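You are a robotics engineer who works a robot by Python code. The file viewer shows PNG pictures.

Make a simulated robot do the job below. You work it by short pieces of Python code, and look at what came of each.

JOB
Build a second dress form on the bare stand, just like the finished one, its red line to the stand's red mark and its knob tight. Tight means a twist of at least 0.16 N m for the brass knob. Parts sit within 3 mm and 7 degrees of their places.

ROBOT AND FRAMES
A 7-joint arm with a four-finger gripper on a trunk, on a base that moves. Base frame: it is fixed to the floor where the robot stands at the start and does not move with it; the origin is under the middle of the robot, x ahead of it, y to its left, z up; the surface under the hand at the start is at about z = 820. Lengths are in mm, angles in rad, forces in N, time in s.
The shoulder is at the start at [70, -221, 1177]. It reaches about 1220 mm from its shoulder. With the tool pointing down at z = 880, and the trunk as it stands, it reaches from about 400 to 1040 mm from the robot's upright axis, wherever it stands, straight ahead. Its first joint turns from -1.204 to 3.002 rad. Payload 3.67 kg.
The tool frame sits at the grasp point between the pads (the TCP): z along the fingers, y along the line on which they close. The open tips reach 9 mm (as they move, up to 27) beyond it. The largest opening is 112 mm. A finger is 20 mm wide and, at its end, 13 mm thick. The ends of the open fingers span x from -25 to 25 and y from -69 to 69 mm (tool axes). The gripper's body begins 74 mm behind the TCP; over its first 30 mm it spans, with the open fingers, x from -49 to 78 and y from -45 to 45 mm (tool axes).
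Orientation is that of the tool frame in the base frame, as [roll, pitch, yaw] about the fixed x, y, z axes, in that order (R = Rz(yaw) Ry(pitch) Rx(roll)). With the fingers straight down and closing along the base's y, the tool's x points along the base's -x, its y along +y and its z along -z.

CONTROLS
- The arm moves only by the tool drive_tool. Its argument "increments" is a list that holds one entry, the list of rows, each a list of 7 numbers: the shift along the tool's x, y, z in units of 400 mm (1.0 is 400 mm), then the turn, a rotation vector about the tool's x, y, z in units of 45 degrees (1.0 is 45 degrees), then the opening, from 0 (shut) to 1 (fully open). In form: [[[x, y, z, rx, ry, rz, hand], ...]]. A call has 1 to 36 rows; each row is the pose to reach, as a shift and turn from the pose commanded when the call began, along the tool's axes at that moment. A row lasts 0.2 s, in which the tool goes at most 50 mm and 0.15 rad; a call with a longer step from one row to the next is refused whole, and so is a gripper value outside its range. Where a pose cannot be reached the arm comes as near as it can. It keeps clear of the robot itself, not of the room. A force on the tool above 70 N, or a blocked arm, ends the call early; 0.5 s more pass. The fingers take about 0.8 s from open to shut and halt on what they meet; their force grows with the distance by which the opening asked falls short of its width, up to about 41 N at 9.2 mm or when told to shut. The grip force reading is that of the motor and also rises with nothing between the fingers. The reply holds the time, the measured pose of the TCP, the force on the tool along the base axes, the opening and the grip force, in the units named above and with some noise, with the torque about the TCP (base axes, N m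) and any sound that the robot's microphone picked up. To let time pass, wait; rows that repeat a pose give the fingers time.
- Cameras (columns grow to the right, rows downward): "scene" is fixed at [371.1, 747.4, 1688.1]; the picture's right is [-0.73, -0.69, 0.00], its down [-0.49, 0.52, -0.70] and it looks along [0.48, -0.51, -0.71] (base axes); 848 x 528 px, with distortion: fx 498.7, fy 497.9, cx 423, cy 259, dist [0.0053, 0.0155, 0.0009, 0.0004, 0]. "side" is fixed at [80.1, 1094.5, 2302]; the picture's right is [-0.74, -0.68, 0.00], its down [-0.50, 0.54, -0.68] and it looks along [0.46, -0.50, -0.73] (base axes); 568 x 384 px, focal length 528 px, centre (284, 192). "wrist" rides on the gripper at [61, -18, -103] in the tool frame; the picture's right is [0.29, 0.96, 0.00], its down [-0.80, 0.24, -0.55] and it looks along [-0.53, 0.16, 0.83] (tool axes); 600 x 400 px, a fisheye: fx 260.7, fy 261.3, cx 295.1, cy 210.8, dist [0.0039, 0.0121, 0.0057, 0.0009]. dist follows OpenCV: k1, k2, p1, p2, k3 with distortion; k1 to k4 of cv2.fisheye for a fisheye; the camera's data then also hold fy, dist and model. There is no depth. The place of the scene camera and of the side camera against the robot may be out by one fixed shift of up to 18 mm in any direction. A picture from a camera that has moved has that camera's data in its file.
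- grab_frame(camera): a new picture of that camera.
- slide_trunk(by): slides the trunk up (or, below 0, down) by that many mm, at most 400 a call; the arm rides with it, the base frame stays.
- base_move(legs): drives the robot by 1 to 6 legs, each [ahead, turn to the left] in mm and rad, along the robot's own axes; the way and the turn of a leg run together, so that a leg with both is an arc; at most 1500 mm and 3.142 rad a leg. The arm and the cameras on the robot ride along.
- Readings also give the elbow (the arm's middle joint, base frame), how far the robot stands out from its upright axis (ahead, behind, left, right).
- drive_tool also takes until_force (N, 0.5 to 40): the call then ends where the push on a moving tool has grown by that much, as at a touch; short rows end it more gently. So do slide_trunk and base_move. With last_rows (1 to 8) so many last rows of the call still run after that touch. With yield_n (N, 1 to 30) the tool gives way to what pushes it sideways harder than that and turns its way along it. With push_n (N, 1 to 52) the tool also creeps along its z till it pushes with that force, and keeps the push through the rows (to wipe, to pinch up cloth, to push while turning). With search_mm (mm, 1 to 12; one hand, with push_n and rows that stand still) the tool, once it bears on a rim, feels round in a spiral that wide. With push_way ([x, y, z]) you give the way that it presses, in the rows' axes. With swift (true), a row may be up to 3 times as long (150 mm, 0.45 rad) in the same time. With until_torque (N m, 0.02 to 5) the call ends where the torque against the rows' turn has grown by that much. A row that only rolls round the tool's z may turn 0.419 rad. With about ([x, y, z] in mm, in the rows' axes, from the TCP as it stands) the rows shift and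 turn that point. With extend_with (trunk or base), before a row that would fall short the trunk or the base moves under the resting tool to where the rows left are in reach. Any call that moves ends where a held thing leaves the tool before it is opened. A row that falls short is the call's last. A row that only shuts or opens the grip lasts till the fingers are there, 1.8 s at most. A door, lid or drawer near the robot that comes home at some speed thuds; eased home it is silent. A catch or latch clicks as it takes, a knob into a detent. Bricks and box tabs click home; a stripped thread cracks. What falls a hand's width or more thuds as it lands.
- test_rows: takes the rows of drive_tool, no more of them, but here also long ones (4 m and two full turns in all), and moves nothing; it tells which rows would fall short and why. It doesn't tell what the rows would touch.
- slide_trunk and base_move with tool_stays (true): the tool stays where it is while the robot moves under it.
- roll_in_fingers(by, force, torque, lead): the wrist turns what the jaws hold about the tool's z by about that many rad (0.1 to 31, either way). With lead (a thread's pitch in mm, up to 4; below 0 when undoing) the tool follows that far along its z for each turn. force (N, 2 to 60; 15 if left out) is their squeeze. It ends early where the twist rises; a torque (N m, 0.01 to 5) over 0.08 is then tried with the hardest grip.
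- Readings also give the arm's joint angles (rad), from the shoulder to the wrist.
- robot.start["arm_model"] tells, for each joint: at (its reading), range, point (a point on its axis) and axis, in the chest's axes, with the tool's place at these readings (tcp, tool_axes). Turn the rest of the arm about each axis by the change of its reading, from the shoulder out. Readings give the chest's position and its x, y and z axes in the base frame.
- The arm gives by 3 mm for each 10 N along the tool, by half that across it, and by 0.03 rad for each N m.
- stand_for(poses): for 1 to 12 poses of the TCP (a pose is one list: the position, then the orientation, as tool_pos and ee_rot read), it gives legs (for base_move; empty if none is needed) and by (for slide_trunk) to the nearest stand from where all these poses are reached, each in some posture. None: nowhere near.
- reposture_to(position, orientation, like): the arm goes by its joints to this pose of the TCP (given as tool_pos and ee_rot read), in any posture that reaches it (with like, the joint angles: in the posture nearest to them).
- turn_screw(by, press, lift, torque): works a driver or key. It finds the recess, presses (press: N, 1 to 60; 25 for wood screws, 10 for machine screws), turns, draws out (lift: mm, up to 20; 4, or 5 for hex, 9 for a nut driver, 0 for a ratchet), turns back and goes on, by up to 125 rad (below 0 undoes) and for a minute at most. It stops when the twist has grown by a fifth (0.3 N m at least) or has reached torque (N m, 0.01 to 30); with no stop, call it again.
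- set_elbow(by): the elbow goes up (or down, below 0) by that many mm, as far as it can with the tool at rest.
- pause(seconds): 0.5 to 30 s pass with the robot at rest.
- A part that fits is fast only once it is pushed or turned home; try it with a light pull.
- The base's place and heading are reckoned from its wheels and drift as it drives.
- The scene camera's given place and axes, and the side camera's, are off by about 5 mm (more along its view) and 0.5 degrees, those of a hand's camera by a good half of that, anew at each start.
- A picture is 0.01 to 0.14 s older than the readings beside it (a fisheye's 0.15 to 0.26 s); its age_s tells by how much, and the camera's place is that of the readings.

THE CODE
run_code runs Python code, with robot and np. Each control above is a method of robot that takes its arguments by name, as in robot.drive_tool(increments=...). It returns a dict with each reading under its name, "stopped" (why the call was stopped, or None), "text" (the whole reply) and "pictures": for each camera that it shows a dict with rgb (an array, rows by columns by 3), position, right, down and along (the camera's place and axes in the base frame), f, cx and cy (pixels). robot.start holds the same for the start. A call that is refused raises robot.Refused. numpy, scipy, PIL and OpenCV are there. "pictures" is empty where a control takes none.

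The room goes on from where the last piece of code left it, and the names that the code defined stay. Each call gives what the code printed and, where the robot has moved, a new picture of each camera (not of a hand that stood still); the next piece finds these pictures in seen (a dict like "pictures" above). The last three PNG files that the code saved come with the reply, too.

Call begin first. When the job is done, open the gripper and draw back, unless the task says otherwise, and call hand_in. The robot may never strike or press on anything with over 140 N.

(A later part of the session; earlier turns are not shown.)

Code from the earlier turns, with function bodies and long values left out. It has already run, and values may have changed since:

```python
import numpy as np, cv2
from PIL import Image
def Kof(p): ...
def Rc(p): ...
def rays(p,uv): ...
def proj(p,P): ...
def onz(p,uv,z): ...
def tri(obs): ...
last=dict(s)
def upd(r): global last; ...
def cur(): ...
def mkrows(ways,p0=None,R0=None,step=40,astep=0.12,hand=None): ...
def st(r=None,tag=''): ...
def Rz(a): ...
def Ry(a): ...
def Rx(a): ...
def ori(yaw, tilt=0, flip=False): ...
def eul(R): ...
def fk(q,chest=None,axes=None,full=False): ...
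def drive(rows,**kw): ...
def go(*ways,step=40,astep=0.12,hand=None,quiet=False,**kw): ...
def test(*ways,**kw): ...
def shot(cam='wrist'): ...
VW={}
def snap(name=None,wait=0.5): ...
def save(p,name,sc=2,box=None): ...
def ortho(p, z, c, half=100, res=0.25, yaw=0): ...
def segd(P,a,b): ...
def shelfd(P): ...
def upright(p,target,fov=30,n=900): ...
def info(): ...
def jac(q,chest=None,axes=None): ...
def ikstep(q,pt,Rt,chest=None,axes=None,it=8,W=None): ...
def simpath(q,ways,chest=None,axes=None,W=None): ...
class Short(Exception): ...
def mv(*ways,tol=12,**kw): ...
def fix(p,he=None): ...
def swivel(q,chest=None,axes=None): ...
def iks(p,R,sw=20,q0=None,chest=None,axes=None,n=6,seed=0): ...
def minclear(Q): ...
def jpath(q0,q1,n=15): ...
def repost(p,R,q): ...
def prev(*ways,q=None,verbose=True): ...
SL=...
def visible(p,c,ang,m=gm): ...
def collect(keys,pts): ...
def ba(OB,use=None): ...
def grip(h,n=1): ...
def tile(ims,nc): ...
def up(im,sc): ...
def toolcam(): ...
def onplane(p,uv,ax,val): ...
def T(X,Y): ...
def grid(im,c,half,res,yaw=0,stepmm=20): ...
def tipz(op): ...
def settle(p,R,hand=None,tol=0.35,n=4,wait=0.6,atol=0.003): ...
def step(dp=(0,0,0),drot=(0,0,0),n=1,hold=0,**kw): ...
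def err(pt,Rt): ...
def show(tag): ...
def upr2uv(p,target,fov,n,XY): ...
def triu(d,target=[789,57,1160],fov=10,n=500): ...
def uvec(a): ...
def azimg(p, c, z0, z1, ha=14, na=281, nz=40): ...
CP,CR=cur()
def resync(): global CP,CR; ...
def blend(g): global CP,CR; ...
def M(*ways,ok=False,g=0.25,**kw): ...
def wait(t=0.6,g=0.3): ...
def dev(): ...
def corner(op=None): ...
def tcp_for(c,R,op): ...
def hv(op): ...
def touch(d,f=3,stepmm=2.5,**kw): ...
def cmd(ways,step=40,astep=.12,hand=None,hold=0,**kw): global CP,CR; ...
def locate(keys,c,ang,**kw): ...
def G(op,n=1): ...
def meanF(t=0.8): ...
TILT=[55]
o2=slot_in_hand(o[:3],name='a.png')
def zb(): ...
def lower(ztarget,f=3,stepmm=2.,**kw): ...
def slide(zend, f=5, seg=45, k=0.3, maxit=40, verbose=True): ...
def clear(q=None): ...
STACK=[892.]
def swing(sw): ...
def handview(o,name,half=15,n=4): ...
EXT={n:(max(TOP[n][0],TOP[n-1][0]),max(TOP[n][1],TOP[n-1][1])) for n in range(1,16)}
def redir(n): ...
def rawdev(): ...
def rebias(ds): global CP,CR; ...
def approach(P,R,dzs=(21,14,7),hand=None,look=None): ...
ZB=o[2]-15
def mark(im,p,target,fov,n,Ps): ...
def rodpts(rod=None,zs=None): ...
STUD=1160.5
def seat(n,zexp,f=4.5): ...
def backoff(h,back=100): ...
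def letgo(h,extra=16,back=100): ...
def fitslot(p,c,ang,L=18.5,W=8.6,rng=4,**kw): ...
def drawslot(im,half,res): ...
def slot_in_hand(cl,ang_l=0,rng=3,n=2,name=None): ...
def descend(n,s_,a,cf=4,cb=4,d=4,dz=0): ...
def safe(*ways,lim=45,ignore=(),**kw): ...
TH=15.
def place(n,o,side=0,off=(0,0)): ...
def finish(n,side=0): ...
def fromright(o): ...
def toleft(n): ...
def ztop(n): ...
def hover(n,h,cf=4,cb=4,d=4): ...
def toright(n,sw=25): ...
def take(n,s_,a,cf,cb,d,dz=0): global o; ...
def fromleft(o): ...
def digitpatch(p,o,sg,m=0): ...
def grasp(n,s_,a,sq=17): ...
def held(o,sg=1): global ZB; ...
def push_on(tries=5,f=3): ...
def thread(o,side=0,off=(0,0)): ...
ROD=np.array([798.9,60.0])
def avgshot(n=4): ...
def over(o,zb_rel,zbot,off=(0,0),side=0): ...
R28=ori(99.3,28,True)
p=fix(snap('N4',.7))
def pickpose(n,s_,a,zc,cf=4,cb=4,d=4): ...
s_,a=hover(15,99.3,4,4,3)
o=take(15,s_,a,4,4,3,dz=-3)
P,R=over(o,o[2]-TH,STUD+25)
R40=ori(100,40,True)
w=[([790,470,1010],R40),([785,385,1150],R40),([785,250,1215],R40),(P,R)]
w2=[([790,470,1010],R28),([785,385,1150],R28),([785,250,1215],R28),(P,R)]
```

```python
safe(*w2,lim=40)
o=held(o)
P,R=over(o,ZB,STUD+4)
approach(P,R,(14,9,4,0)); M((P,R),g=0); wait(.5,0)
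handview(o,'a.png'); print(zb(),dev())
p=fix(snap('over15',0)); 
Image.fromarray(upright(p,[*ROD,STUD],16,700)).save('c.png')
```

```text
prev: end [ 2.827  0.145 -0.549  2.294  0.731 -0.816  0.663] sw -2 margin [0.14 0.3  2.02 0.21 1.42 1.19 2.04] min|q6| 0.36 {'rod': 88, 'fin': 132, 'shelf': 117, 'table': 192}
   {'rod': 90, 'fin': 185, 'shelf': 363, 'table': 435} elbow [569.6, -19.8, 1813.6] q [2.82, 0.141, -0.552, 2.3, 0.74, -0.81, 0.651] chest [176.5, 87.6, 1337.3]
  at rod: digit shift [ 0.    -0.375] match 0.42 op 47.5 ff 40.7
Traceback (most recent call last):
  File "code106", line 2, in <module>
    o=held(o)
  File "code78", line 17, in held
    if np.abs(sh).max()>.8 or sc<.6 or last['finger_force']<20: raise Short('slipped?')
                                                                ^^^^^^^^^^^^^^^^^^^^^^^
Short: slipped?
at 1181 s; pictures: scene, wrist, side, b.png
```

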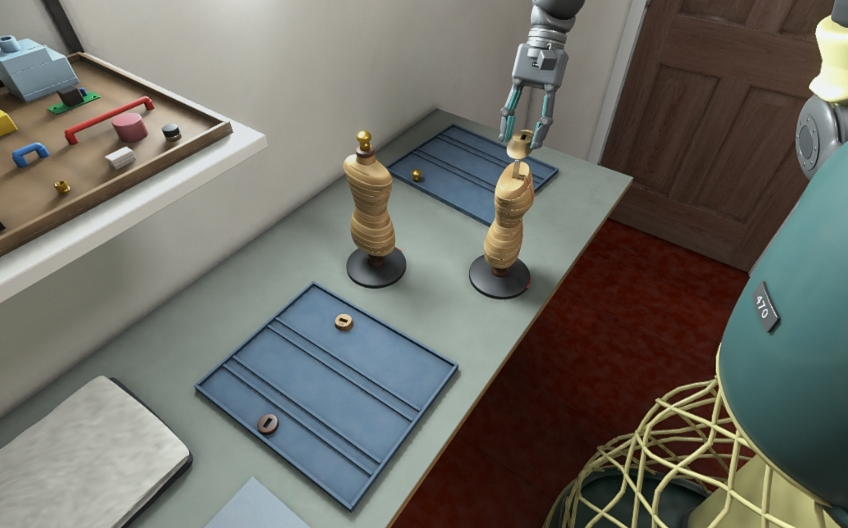

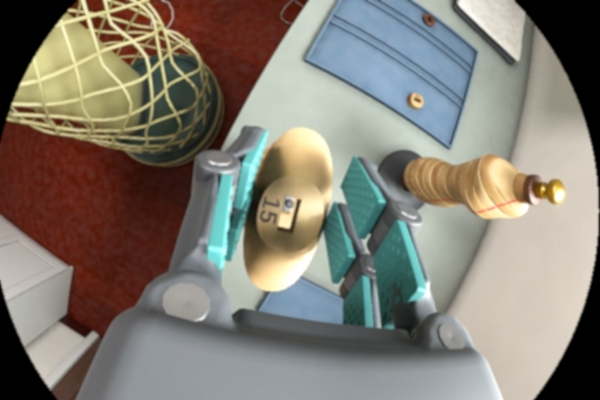

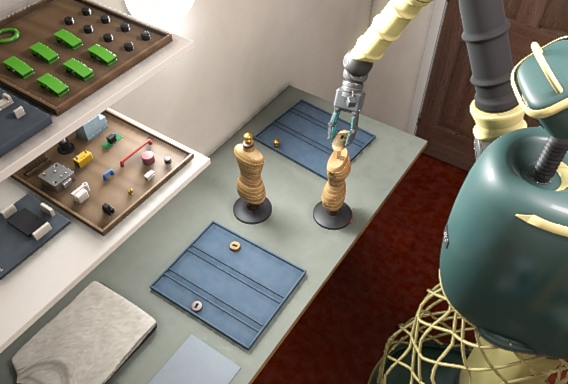

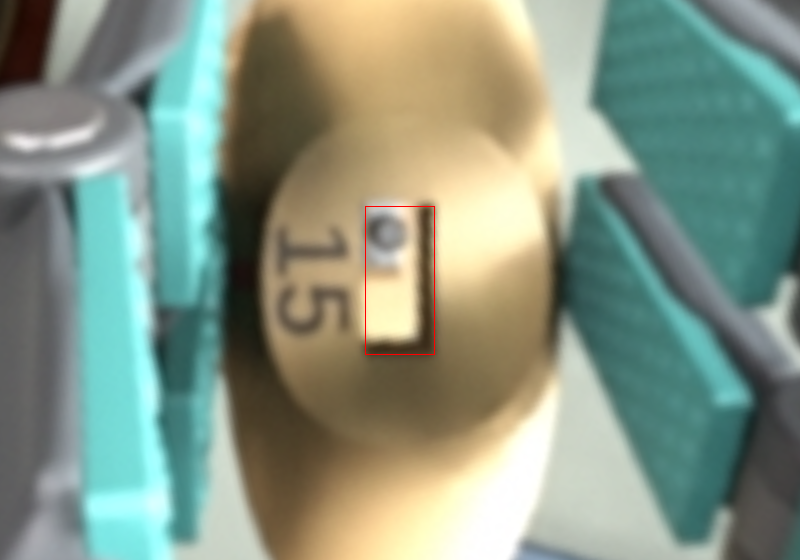

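```python
ZB=o[2]-TH
P,R=over(o,ZB,STUD+4)
approach(P,R,(14,9,4,0)); M((P,R),g=0); wait(.5,0)
handview(o,'a.png'); print(zb(),dev())
def studview(o,name,half=15):
    p=dict(shot('wrist')); tp,tR=cur(); p['tp']=np.zeros(3); p['tR']=ori(0,TILT[0],True); p=fix(p)
    zs=STUD-tp[2]
    im=ortho(p,zs,o[:2],half,.04,o[3]); c=int(half/.04)
    cv2.rectangle(im,(c-107,c-231),(c+107,c+231),(255,0,0),1); cv2.drawMarker(im,(c,c),(255,0,0),cv2.MARKER_CROSS,15,1)
    Image.fromarray(im).save(name)
studview(o,'c.png')
```

```text
bias [-0.5 -0.1 -0.9] spread [1.1 0.9 0.4]
1162.991665002715 (array([ 1.2, -0.2, -1.5]), array([-2., -1.,  2.]))
at 1187 s; pictures: scene, wrist, side, a.png, c.png
```

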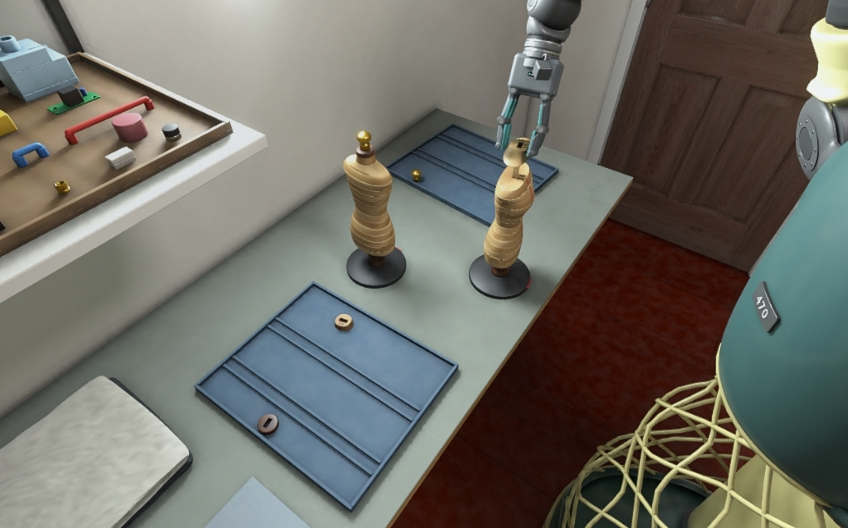

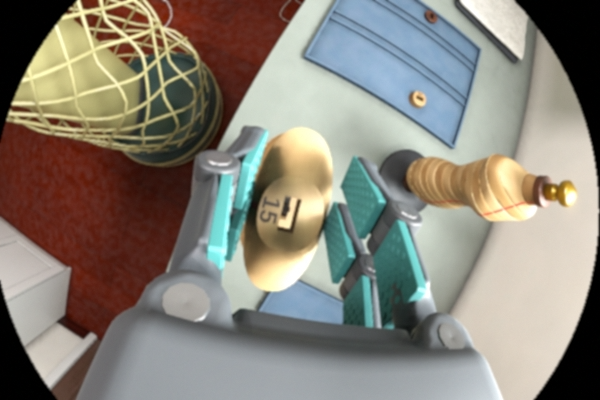

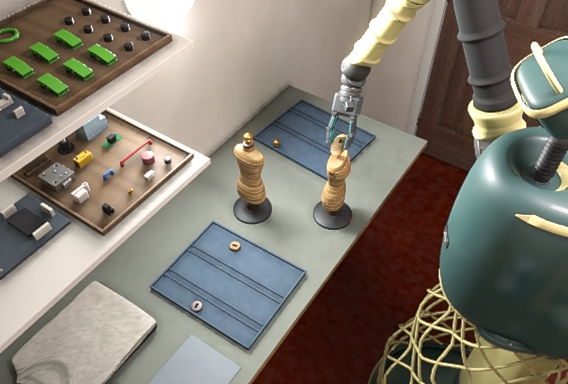

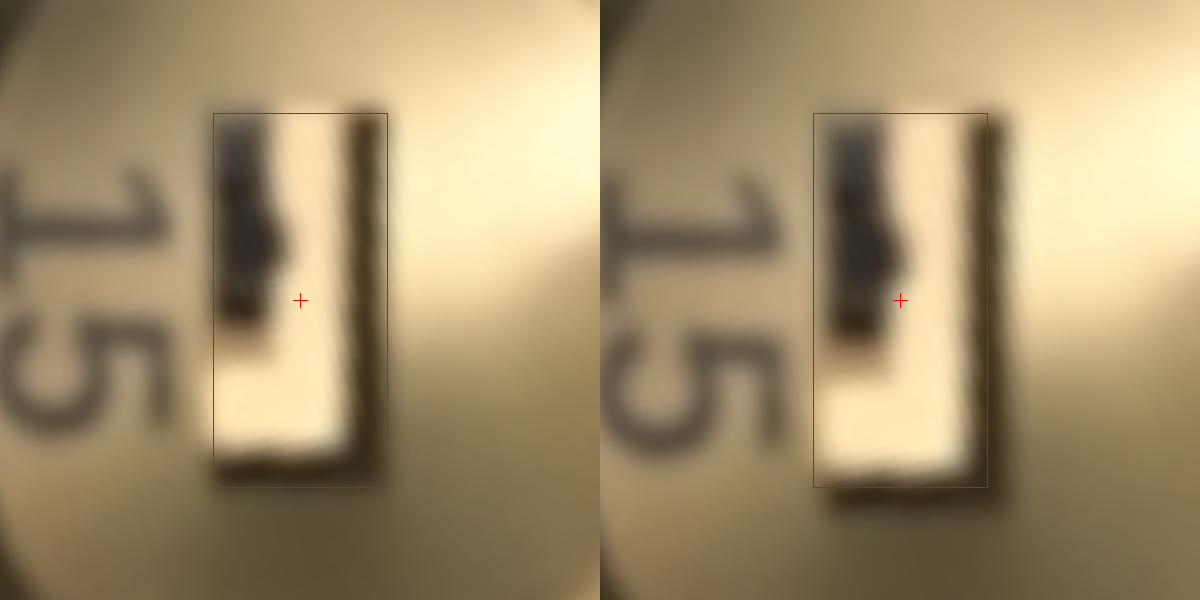

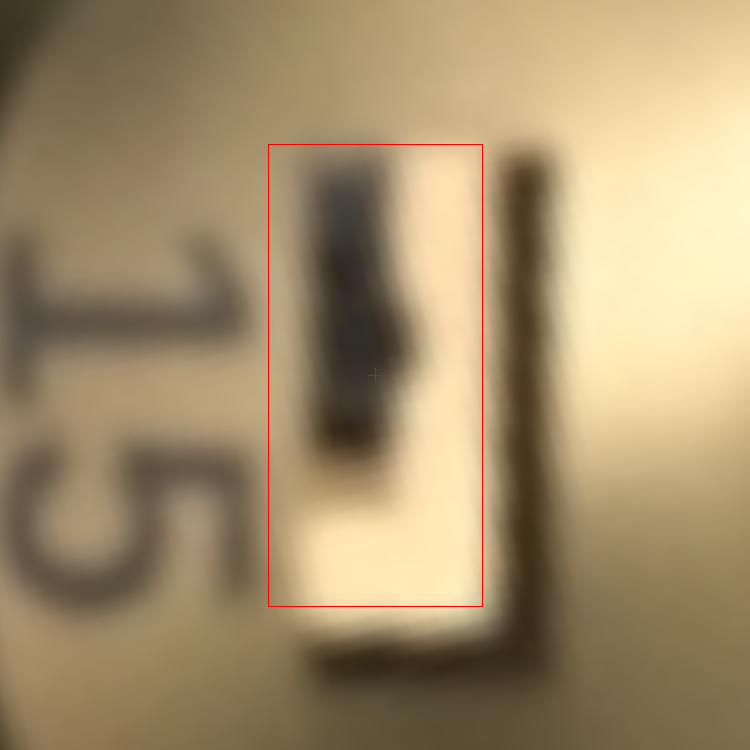

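```python
M((CP+.4*uvec(200)+.5*uvec(110),CR),g=0)
okk=push_on(); print(okk)
if okk:
    if not slide(STACK[0]+9,verbose=True): raise Short('slide stuck')
    print(seat(15,STACK[0]))
handview(o,'a.png')
```

```text
lower: zbot 1129.1 free F [0.5, 0.6, 0.4] M [0.01, -0.01, 0.0] [1.2 1.3 0.6]
True
  z 1122.2 free F [-0.5, -0.2, -0.4] mean [-0.36  0.16 -0.42] M [-0.01, 0.01, 0.01] dev [0.7 1.6 0.2] tot [0. 0.]
  lower: zbot 1114.8 stop F [0.0, -0.6, 0.6] M [-0.03, -0.05, -0.03] [0.2 0.3 0. ]
   seated 15 at 1114.8 (expected 1113.0) mean F [ 0.08 -0.2   1.12]
True
at 1196 s; pictures: scene, wrist, side, a.png
```

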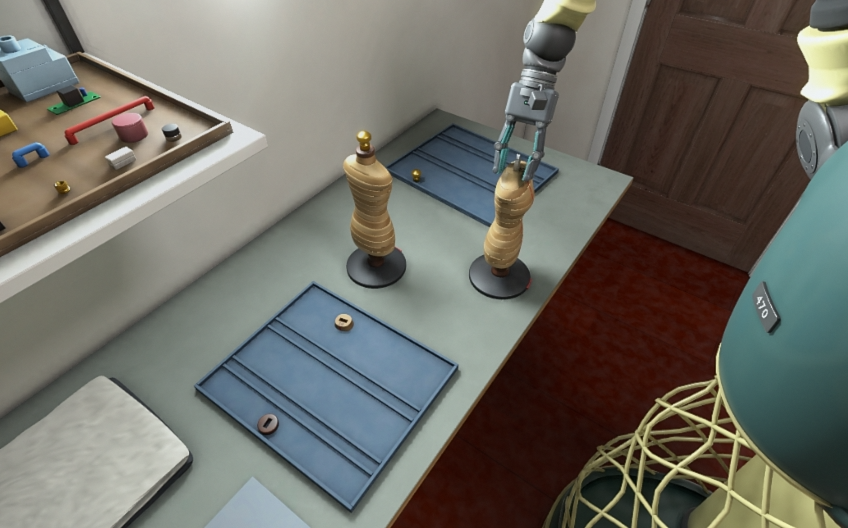

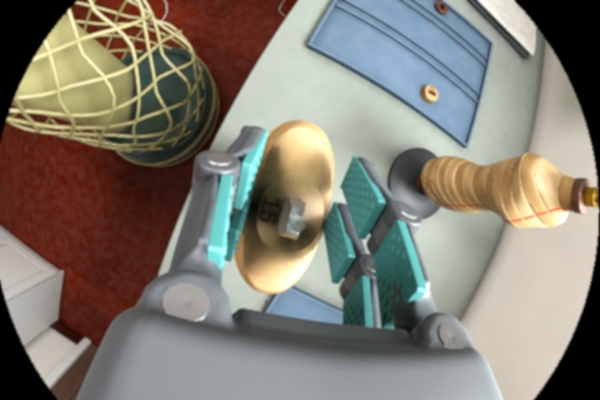

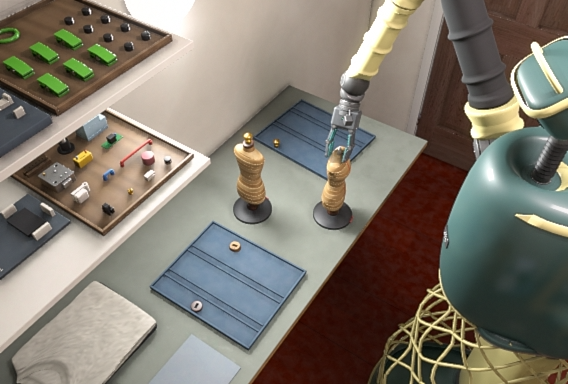

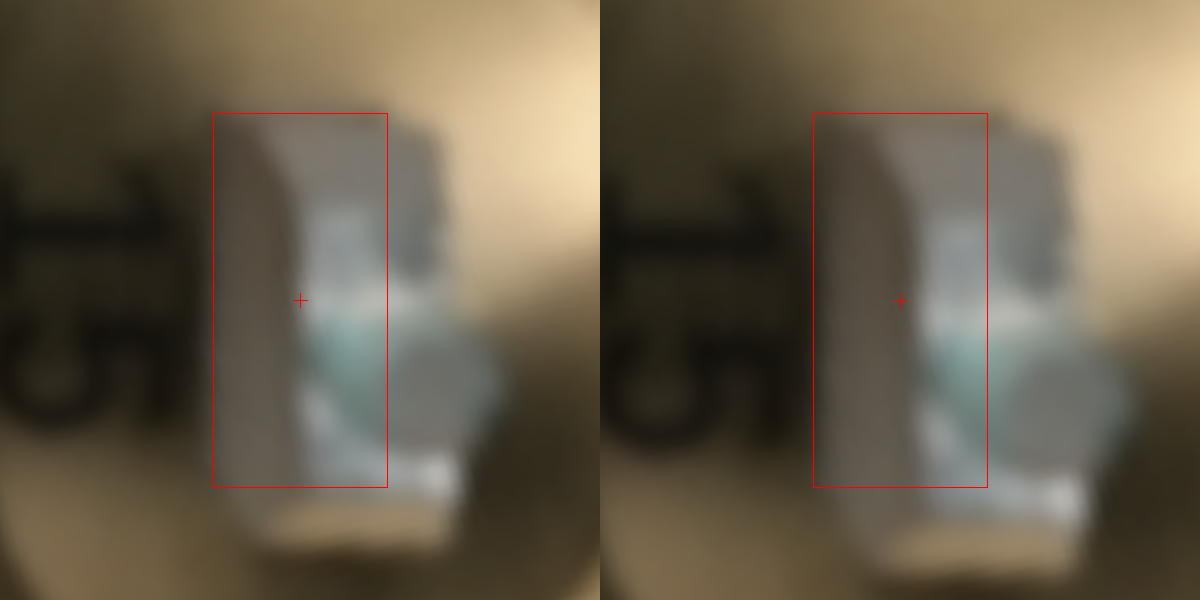

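```python
G(64); wait(.5,0); print('opened',last['opening'],last['wrist_force'])
STACK[0]=1128.
M((CP+[0,0,30],CR),step=10,until_force=6,g=0)
safe((CP+[0,0,36]-30*uvec(110),CR),lim=30)
p=fix(snap('after15',.6)); Image.fromarray(upright(p,[*ROD,1128],24,700)).save('c.png')
f=fitslot(fix(VW['N1']),[949,410,841.5],22,rng=5); print(f)
for h,tl in ((22,0),(22,10),(22,28),(22,45),(202,0),(202,15),(202,28)):
    for sw in (-10,10):
        qs=iks([949,410,852],ori(h,tl,True),sw)
        qs=[q for q in qs if q[5]<0] or qs
        print(h,tl,sw,[(q.round(2).tolist(),clear(q)) for q in qs[:1]])
```

```text
opened 63.8 [0.3, -0.9, 0.1]
 prev: end [ 2.818  0.174 -0.595  2.272  0.701 -0.83   0.639] sw -2 margin [0.15 0.58 1.97 0.22 2.13 1.18 2.36] min|q6| 0.78 {'rod': 60, 'fin': 177, 'shelf': 375, 'table': 415}
   {'rod': 82, 'fin': 188, 'shelf': 385, 'table': 432} elbow [582.0, -44.0, 1810.0] q [2.82, 0.187, -0.597, 2.272, 0.702, -0.826, 0.632] chest [176.7, 87.5, 1337.3]
{'c': array([948.594, 411.246, 841.5  ]), 'ang': np.float64(21.384401652010002), 'rms': np.float64(2.550690225906715), 'con': np.float64(169.33676309808698)}
22 0 -10 [([1.93, -0.1, -0.03, 1.45, 0.13, -0.48, -2.95], {'rod': 203, 'fin': 52, 'shelf': 83, 'table': 87})]
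22 0 10 [([1.92, 0.05, 0.16, 1.45, -0.35, -0.49, -2.6], {'rod': 183, 'fin': 52, 'shelf': 97, 'table': 87})]
22 10 -10 [([1.96, -0.15, -0.04, 1.56, 0.16, -0.23, -2.95], {'rod': 197, 'fin': 52, 'shelf': 97, 'table': 85})]
22 10 10 [([1.95, 0.04, 0.16, 1.56, -0.76, -0.3, -2.2], {'rod': 175, 'fin': 52, 'shelf': 109, 'table': 85})]
22 28 -10 [([1.96, -0.2, -0.05, 1.7, -2.81, -0.21, 0.07], {'rod': 179, 'fin': 52, 'shelf': 135, 'table': 74})]
22 28 10 [([1.95, 0.02, 0.16, 1.7, -2.29, -0.35, -0.67], {'rod': 154, 'fin': 52, 'shelf': 142, 'table': 74})]
22 45 -10 [([1.92, -0.26, -0.07, 1.78, -2.8, -0.61, 0.14], {'rod': 170, 'fin': 54, 'shelf': 168, 'table': 54})]
22 45 10 [([1.91, -0.0, 0.16, 1.78, -2.68, -0.72, -0.28], {'rod': 137, 'fin': 54, 'shelf': 171, 'table': 54})]
202 0 -10 [([1.92, -0.18, -0.11, 1.45, 0.35, -0.49, 0.03], {'rod': 211, 'fin': 52, 'shelf': 79, 'table': 87})]
202 0 10 [([1.92, 0.05, 0.16, 1.45, -0.35, -0.49, 0.54], {'rod': 183, 'fin': 52, 'shelf': 97, 'table': 87})]
202 15 -10 [([1.84, -0.14, -0.13, 1.26, 0.32, -0.86, 0.06], {'rod': 215, 'fin': 53, 'shelf': 67, 'table': 83})]
202 15 10 [([1.84, 0.05, 0.16, 1.26, -0.14, -0.85, 0.34], {'rod': 185, 'fin': 53, 'shelf': 90, 'table': 83})]
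202 28 -10 [([1.75, -0.12, -0.15, 1.06, 0.31, -1.19, 0.08], {'rod': 196, 'fin': 53, 'shelf': 73, 'table': 74})]
202 28 10 [([1.74, 0.05, 0.16, 1.06, -0.06, -1.17, 0.27], {'rod': 164, 'fin': 45, 'shelf': 97, 'table': 74})]
at 1201 s; pictures: scene, wrist, side, c.png
```

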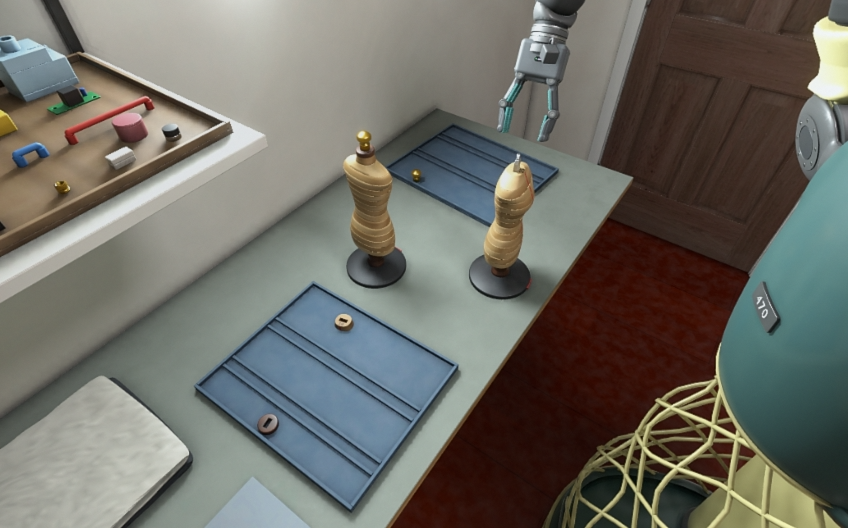

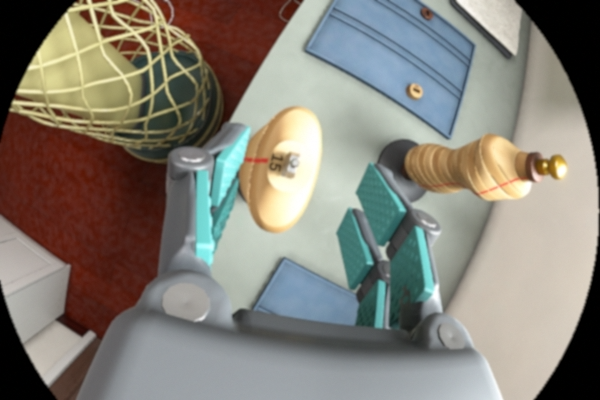

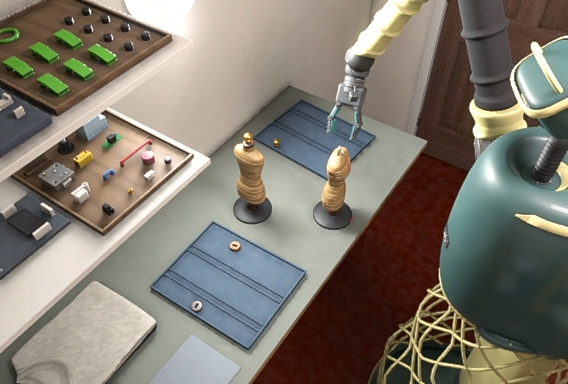

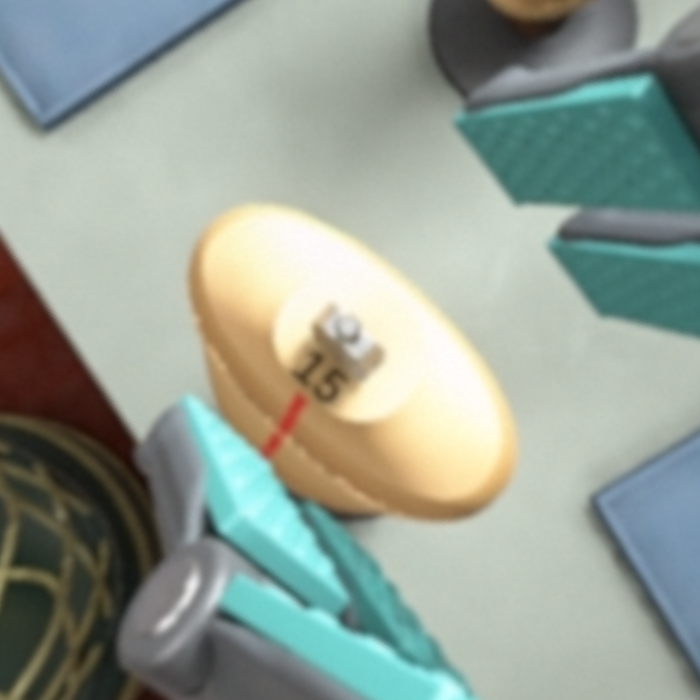

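```python
TILT[0]=0
hN=201.4; RN=ori(hN,0,True)
w=[([CP[0],CP[1],1220],CR),([785,250,1215],ori(130,18,True)),([785,385,1140],ori(160,10,True)),([800,450,1000],RN),([900,430,910],RN),([948.6,411.2,900],RN)]
for k in range(2,len(w)+1): prev(*w[:k])
```

```text
prev: end [ 2.72  -0.133 -0.21   2.15   0.724 -0.825  0.762] sw -11 margin [0.14 0.27 1.97 0.24 2.13 1.16 2.24] min|q6| 0.81 {'rod': 79, 'fin': 136, 'shelf': 206, 'table': 442}
 prev: end [ 2.531 -0.279 -0.03   1.932  0.593 -0.767  0.608] sw -14 margin [0.14 0.12 1.97 0.24 2.13 1.16 2.24] min|q6| 0.77 {'rod': 79, 'fin': 136, 'shelf': 80, 'table': 373}
 prev: end [ 2.282 -0.318  0.058  1.797  0.354 -0.479  0.191] sw -9 margin [0.14 0.08 1.97 0.24 2.13 1.16 2.24] min|q6| 0.48 {'rod': 79, 'fin': 136, 'shelf': 63, 'table': 235}
 prev: end [ 2.053 -0.216 -0.045  1.583  0.305 -0.482  0.126] sw -8 margin [0.14 0.08 1.97 0.24 2.13 1.16 2.24] min|q6| 0.47 {'rod': 79, 'fin': 91, 'shelf': 63, 'table': 145}
 prev: end [ 2.004 -0.158 -0.08   1.499  0.281 -0.521  0.091] sw -8 margin [0.14 0.08 1.97 0.24 2.13 1.16 2.24] min|q6| 0.47 {'rod': 79, 'fin': 65, 'shelf': 61, 'table': 138}
at 1201 s; pictures: none, as the robot has not moved
```

```python
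safe(*w[:4],lim=40,hand=hv(50))
swing(5)
safe(*w[4:],lim=40)
fs=[]
def look():
    p=fix(snap('last',0)); fs.append(fitslot(p,[948.6,411.2,841.5],hN,rng=5))
approach(np.array([948.6,411.2,872]),RN,(20,10,0),look=look)
for q in fs: print('   slot',q['c'].round(1),'ang %.1f minside %.1f score %.0f'%(q['ang'],q['rms'],q['con']))
sN=np.mean([q['c'] for q in fs],0); aN=np.mean([q['ang'] for q in fs])
Image.fromarray(np.hstack([grid(ortho(fix(VW['last']),z,sN,45,.12,aN),0,45,.12,stepmm=10) for z in (841.5,827)])).save('a.png')
print(last['opening'],corner())
```

```text
prev: end [ 2.282 -0.318  0.058  1.797  0.354 -0.479  0.191] sw -9 margin [0.14 0.08 1.97 0.24 2.13 1.16 2.24] min|q6| 0.48 {'rod': 79, 'fin': 136, 'shelf': 63, 'table': 235}
   {'rod': 277, 'fin': 174, 'shelf': 85, 'table': 232} elbow [617.6, 291.7, 1632.8] q [2.274, -0.262, 0.106, 1.796, 0.188, -0.457, 0.323] chest [175.8, 89.7, 1336.5]
 swing -5 -> 5 tool strays 3.0 low 997.0 {'rod': 275, 'fin': 173, 'shelf': 84, 'table': 232}
  now sw 3 (array([ 0.6, -0.8,  0.1]), array([ 0., -2.,  2.]))
 prev: end [ 2.     0.016  0.117  1.497 -0.23  -0.517  0.462] sw 6 margin [0.74 0.27 2.38 0.75 2.63 1.49 2.41] min|q6| 0.45 {'rod': 206, 'fin': 53, 'shelf': 64, 'table': 135}
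   {'rod': 205, 'fin': 51, 'shelf': 74, 'table': 133} elbow [767.1, 213.7, 1520.1] q [1.995, 0.021, 0.122, 1.497, -0.251, -0.513, 0.473] chest [176.2, 88.5, 1338.8]
  bias [-0.1 -0.5 -0.7] spread [0.2 0.4 0.6]
   slot [946.5 410.3 841.5] ang 202.4 minside 2.4 score 165
   slot [946.7 410.  841.5] ang 202.5 minside 2.3 score 165
   slot [946.7 409.9 841.5] ang 202.4 minside 2.3 score 163
50.1 [971.513 420.336 846.667]
at 1211 s; pictures: scene, wrist, side, a.png
```

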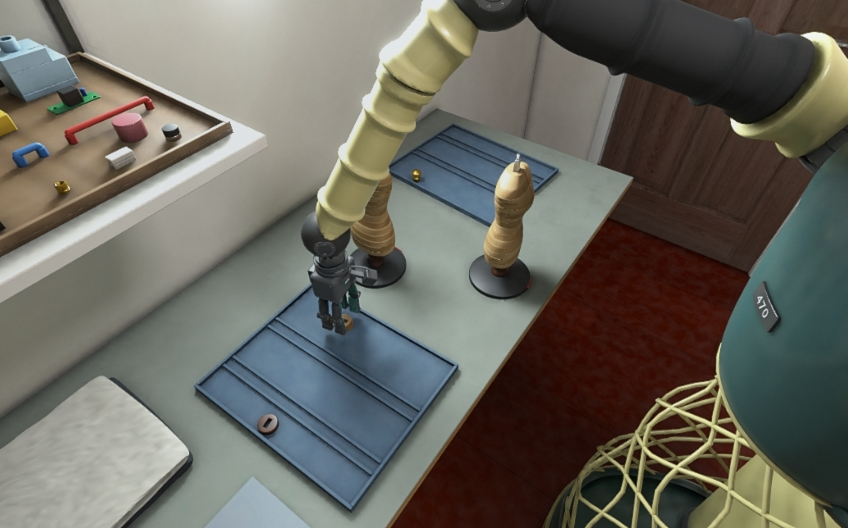

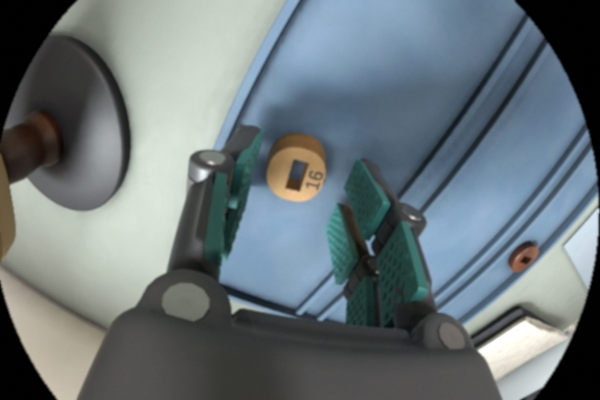

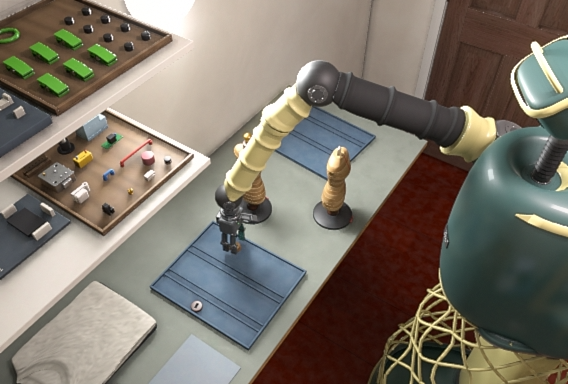

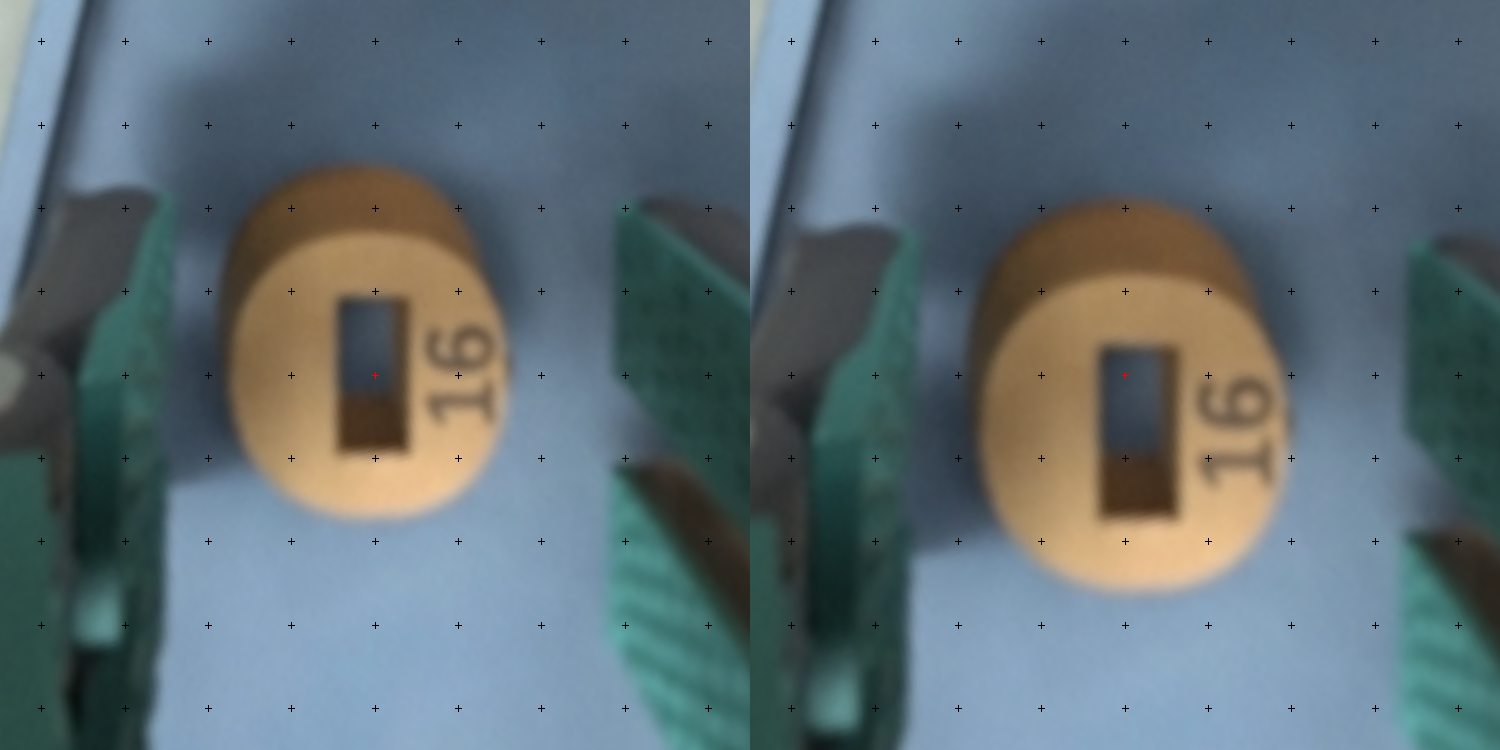

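```python
EXT[16]=(16.2,17.5); aN=202.4; RN=ori(aN,0,True)
P=np.r_[sN[:2],0]+uvec(aN+90)*(.65+.6); P[2]=829+tipz(34)
M((P+[0,0,17],RN),g=0,hand=hv(43.4)); wait(.6,0); print(dev(),last['opening'])
r=M((P,RN),until_force=3.5,step=2,g=0,ok=True); print('down',corner(),r['stopped'],r['wrist_force'],dev())
if not r['stopped']:
    o=grasp(16,sN,aN,17); print(o)
```

```text
(array([-0.3,  1.7,  0.7]), array([-7.,  2., -5.])) 42.8
down [970.922 417.829 830.466] None [-0.6, -0.3, 0.1] (array([ 0.7, -0.3,  1. ]), array([-7.,  2., -5.]))
  before [  0.436  -1.325 -14.138   0.115   2.206 167.252]
  gripped [  0.624  -1.287 -14.138   0.126   2.259 157.498] op 33.9 ff 40.9 F [0.23 0.37 0.7 ]
  lifted [  0.686  -1.404 -14.138  -0.577   0.954 121.637] op 33.9 ff 40.7 F [0.54 0.09 0.14]
[  0.686  -1.404 -14.138  -0.577   0.954 121.637]
at 1219 s; pictures: scene, wrist, side, b.png
```

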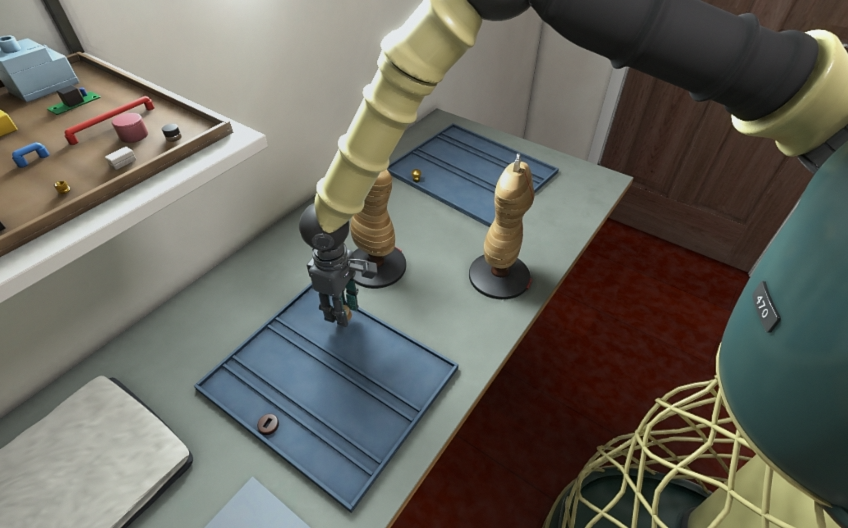

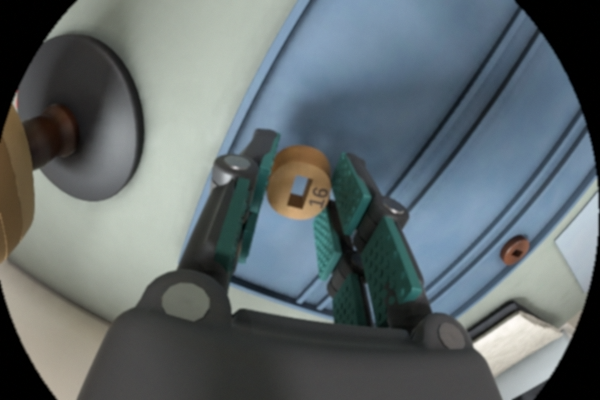

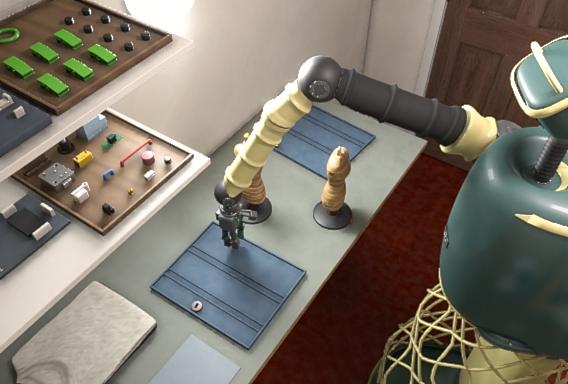

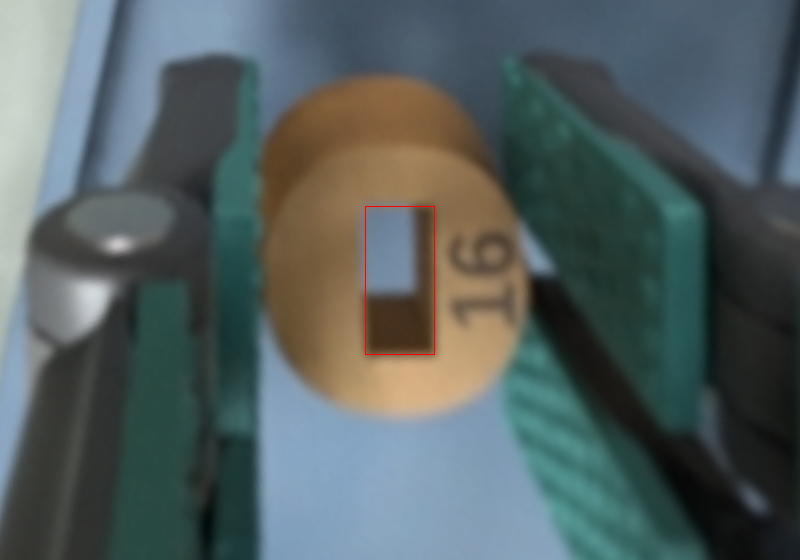

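```python
o=np.array([.3,-1.3,-14.7,.1,1,150]); ZB=o[2]-TH
P,R=over(o,ZB,STUD+22,off=(-.9,-.2),side=180); print(P)
w=[(CP+[-30,15,25],CR),([810,450,990],CR),([780,380,1130],ori(225,0,True)),([780,250,1208],ori(255,0,True)),(P,R)]
safe(*w,lim=40)
o2=slot_in_hand(o[:3],0,name='b.png'); print(o2,last['opening'],last['finger_force'])
P,R=over(o,ZB,STUD+4,off=(-.9,-.2),side=180)
approach(P,R,(14,9,4,0)); M((P,R),g=0); wait(.5,0); print(zb(),dev())
studview(o,'c.png'); handview(o,'a.png')
```

```text
[ 799.12    60.525 1212.2  ]
 prev: end [ 2.996  0.674 -0.056  2.327 -0.945 -0.849 -0.761] sw 38 margin [-0.03  0.27  2.29  0.19  1.92  1.16  2.24] min|q6| 0.46 {'rod': 82, 'fin': 64, 'shelf': 60, 'table': 134}
Traceback (most recent call last):
  File "code113", line 4, in <module>
    safe(*w,lim=40)
    ~~~~^^^^^^^^^^^
  File "code64", line 7, in safe
    if bad: raise Short('preview refuses: %s'%bad)
            ^^^^^^^^^^^^^^^^^^^^^^^^^^^^^^^^^^^^^^
Short: preview refuses: ['joint']
at 1219 s; pictures: none, as the robot has not moved
```

```python
Q=prev(*w[:3])
for sw in (-10,-20):
    q=iks(w[2][0],w[2][1],sw,q0=Q[-1]); print(sw,q and q[0].round(2), q and clear(q[0]))
    if q: prev(*w[3:],q=q[0])
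w3=[(CP+[-30,15,25],CR),([810,450,990],CR),([780,330,1130],ori(225,0,True)),([780,190,1160],ori(290,0,True))]
Q=prev(*w3)
for sw in (-10,-20):
    q=iks(w3[-1][0],w3[-1][1],sw,q0=Q[-1]); print(sw,q and q[0].round(2), q and clear(q[0]))
    if q: prev(([780,170,1210],R),(P,R),q=q[0])
```

```text
prev: end [ 2.51   0.029  0.272  1.994 -0.346 -0.566  0.315] sw 10 margin [0.46 0.27 2.29 0.52 2.52 1.44 2.4 ] min|q6| 0.46 {'rod': 210, 'fin': 64, 'shelf': 60, 'table': 134}
-10 [ 2.56 -0.26  0.07  1.99  0.33 -0.56 -0.27] {'rod': 226, 'fin': 149, 'shelf': 108, 'table': 365}
 prev: end [ 2.932  0.284 -0.237  2.327 -0.41  -0.576 -1.266] sw 12 margin [0.04 0.18 2.33 0.19 2.45 1.42 1.74] min|q6| 0.56 {'rod': 81, 'fin': 132, 'shelf': 118, 'table': 376}
-20 [ 2.56 -0.35 -0.    1.99  0.53 -0.61 -0.44] {'rod': 226, 'fin': 149, 'shelf': 108, 'table': 365}
 prev: end [ 2.904  0.184 -0.285  2.327 -0.204 -0.543 -1.465] sw 6 margin [0.06 0.08 2.28 0.19 2.37 1.41 1.54] min|q6| 0.54 {'rod': 81, 'fin': 132, 'shelf': 118, 'table': 376}
 prev: end [ 2.693  0.466  0.188  2.272 -0.889 -0.664 -0.576] sw 28 margin [0.27 0.27 2.34 0.24 1.97 1.34 2.4 ] min|q6| 0.46 {'rod': 80, 'fin': 64, 'shelf': 60, 'table': 134}
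-10 [ 2.7  -0.12 -0.15  2.27  0.39 -0.48 -1.75] {'rod': 80, 'fin': 127, 'shelf': 253, 'table': 395}
 prev: end [ 2.836 -0.011 -0.389  2.327  0.24  -0.547 -1.893] sw -7 margin [0.13 0.27 2.18 0.19 2.49 1.43 1.11] min|q6| 0.51 {'rod': 82, 'fin': 133, 'shelf': 256, 'table': 411}
-20 [ 2.67 -0.27 -0.24  2.27  0.69 -0.56 -2.04] {'rod': 80, 'fin': 127, 'shelf': 253, 'table': 395}
 prev: end [ 2.771 -0.153 -0.477  2.327  0.535 -0.61  -2.177] sw -17 margin [0.2  0.11 2.09 0.19 2.19 1.34 0.83] min|q6| 0.6 {'rod': 82, 'fin': 133, 'shelf': 256, 'table': 411}
at 1219 s; pictures: none, as the robot has not moved
```

```python
safe(*w3,lim=40)
swing(-17)
P,R=over(o,ZB,STUD+22,off=(-.9,-.2),side=180)
safe(([780,170,1212],R),(P,R),lim=40)
o2=slot_in_hand(o[:3],0,name='b.png'); print(o2,last['opening'],last['finger_force'])
P,R=over(o,ZB,STUD+4,off=(-.9,-.2),side=180)
approach(P,R,(14,9,4,0)); M((P,R),g=0); wait(.5,0); print(zb(),dev())
studview(o,'c.png'); handview(o,'a.png')
```

```text
prev: end [ 2.693  0.466  0.188  2.272 -0.889 -0.664 -0.576] sw 28 margin [0.27 0.27 2.34 0.24 1.97 1.34 2.4 ] min|q6| 0.46 {'rod': 80, 'fin': 64, 'shelf': 60, 'table': 134}
   {'rod': 84, 'fin': 127, 'shelf': 251, 'table': 398} elbow [685.1, -114.3, 1741.9] q [2.695, 0.478, 0.201, 2.267, -0.885, -0.689, -0.578] chest [176.6, 88.6, 1338.9]
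 swing 29 -> -17 tool strays 42.0 low 1148.0 {'rod': 70, 'fin': 126, 'shelf': 249, 'table': 381}
  now sw -15 (array([0.1, 0.7, 0.3]), array([-1., -5., -1.]))
 prev: end [ 2.803 -0.087 -0.435  2.326  0.405 -0.577 -2.053] sw -12 margin [0.16 0.18 2.13 0.19 2.32 1.38 0.95] min|q6| 0.55 {'rod': 82, 'fin': 133, 'shelf': 255, 'table': 413}
   {'rod': 78, 'fin': 174, 'shelf': 357, 'table': 444} elbow [509.7, 87.5, 1816.3] q [2.801, -0.093, -0.431, 2.328, 0.417, -0.574, -2.059] chest [176.7, 88.9, 1337.6]
[ -0.741  -1.823 -14.7    -3.754  -0.323  76.173] 33.9 40.5
  bias [ 0.2  0.4 -0.5] spread [0.6 1.2 0.4]
1164.8 (array([-0.2, -0.9,  0.3]), array([-3., -2.,  1.]))
at 1234 s; pictures: scene, wrist, side, b.png, c.png, a.png
```

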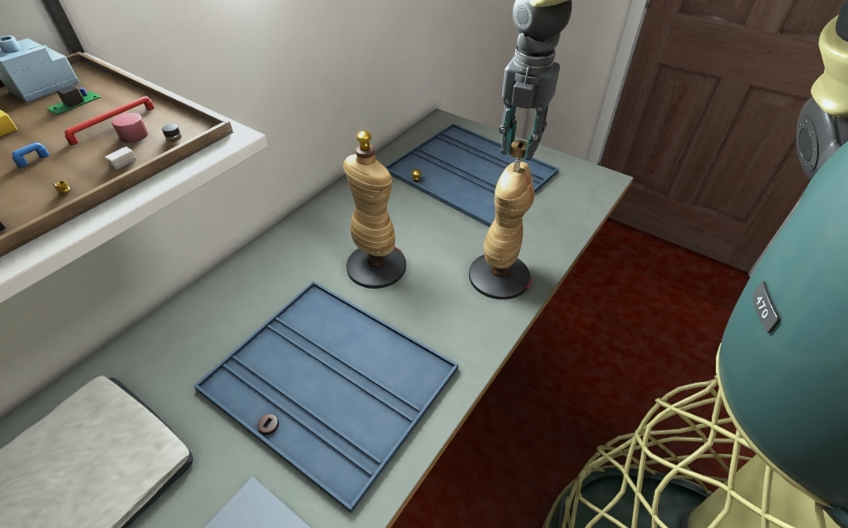

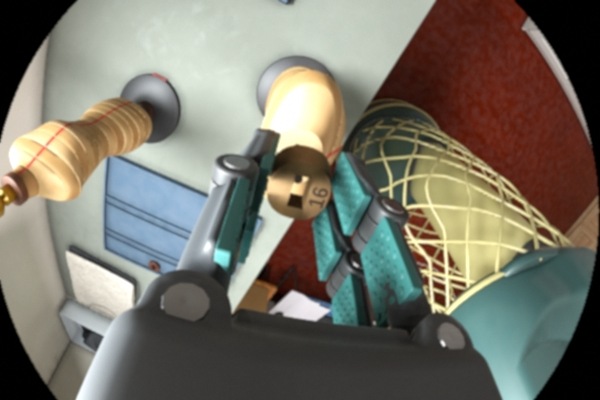

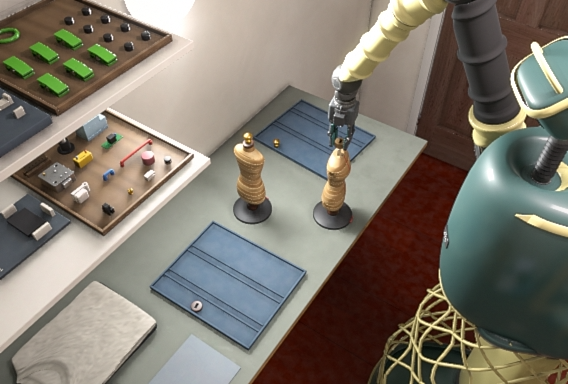

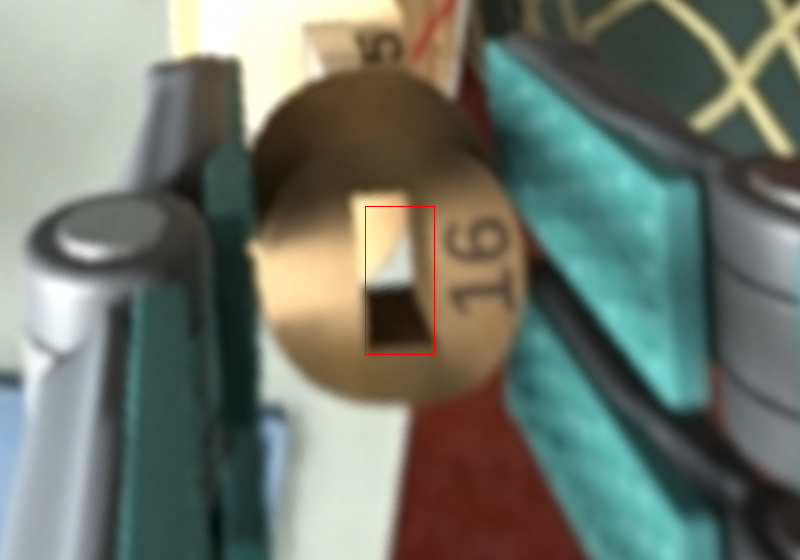

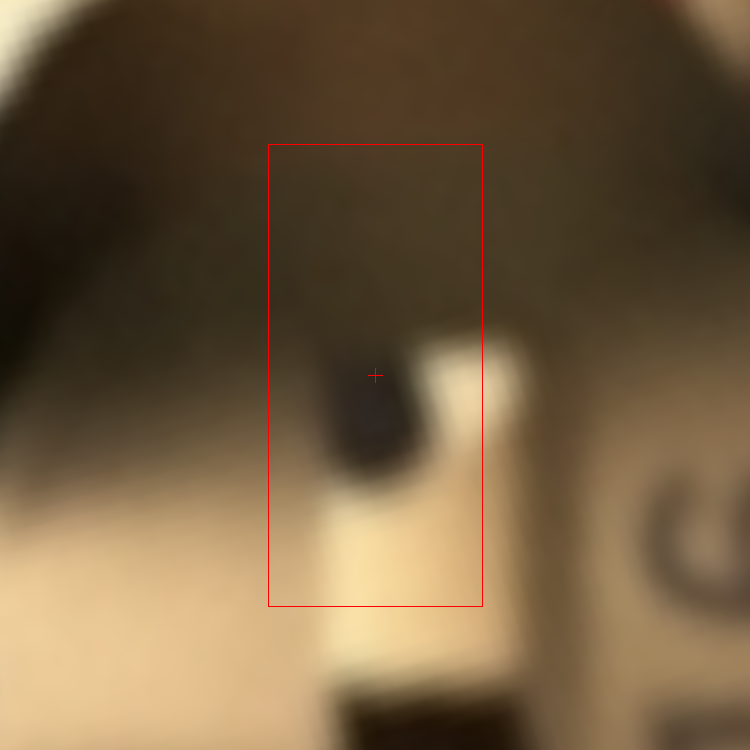

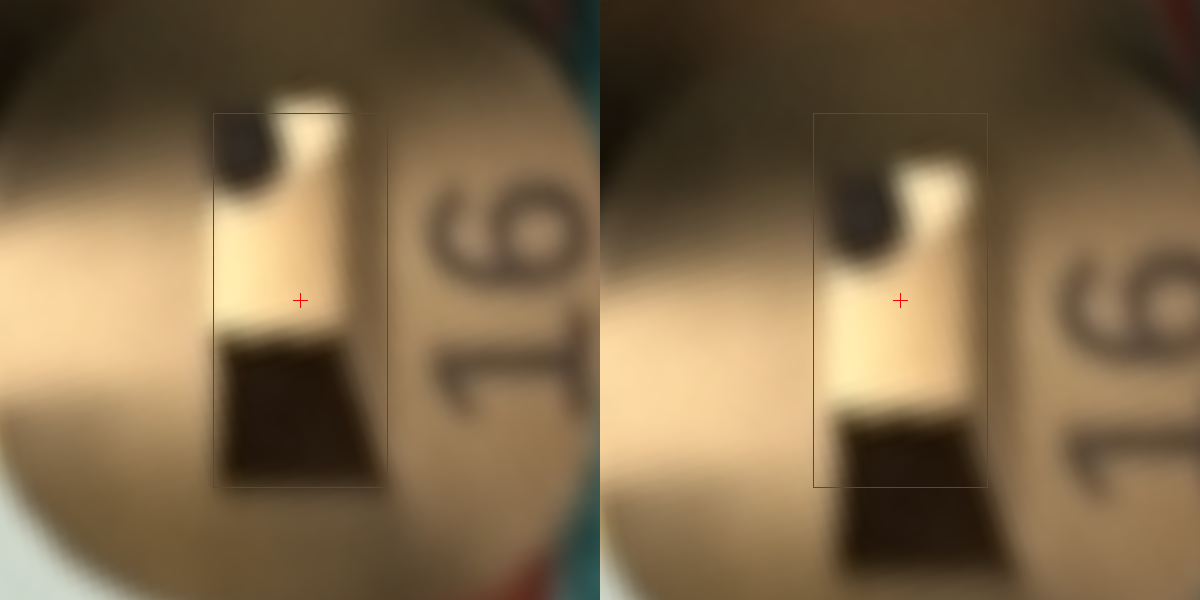

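```python
M((CP+.7*uvec(110),CR),g=0)
okk=push_on(); print(okk)
if okk: print(seat(16,STACK[0]))
handview(o,'a.png'); print(cur()[0],CP)
```

```text
lower: zbot 1141.4 stop F [-0.6, 0.7, -0.4] M [0.01, 0.02, -0.05] [-0.6 -1.2  0. ]
   stop at 19.1 below the stud top; mean F [-0.86  1.    0.16] dev across 0.9 along -0.9
  lower: zbot 1129.0 free F [-1.1, 1.0, -0.2] M [0.05, 0.02, -0.02] [ 0.5 -0.3  0.5]
True
  lower: zbot 1125.9 stop F [2.9, -1.1, 0.9] M [0.02, -0.07, -0.01] [-1.2 -0.9  0. ]
   seated 16 at 1125.9 (expected 1128.0) mean F [2.33 0.47 0.97]
True
[ 797.4   60.6 1155.6] [ 798.58    61.532 1155.6  ]
at 1243 s; pictures: scene, wrist, side, a.png
```

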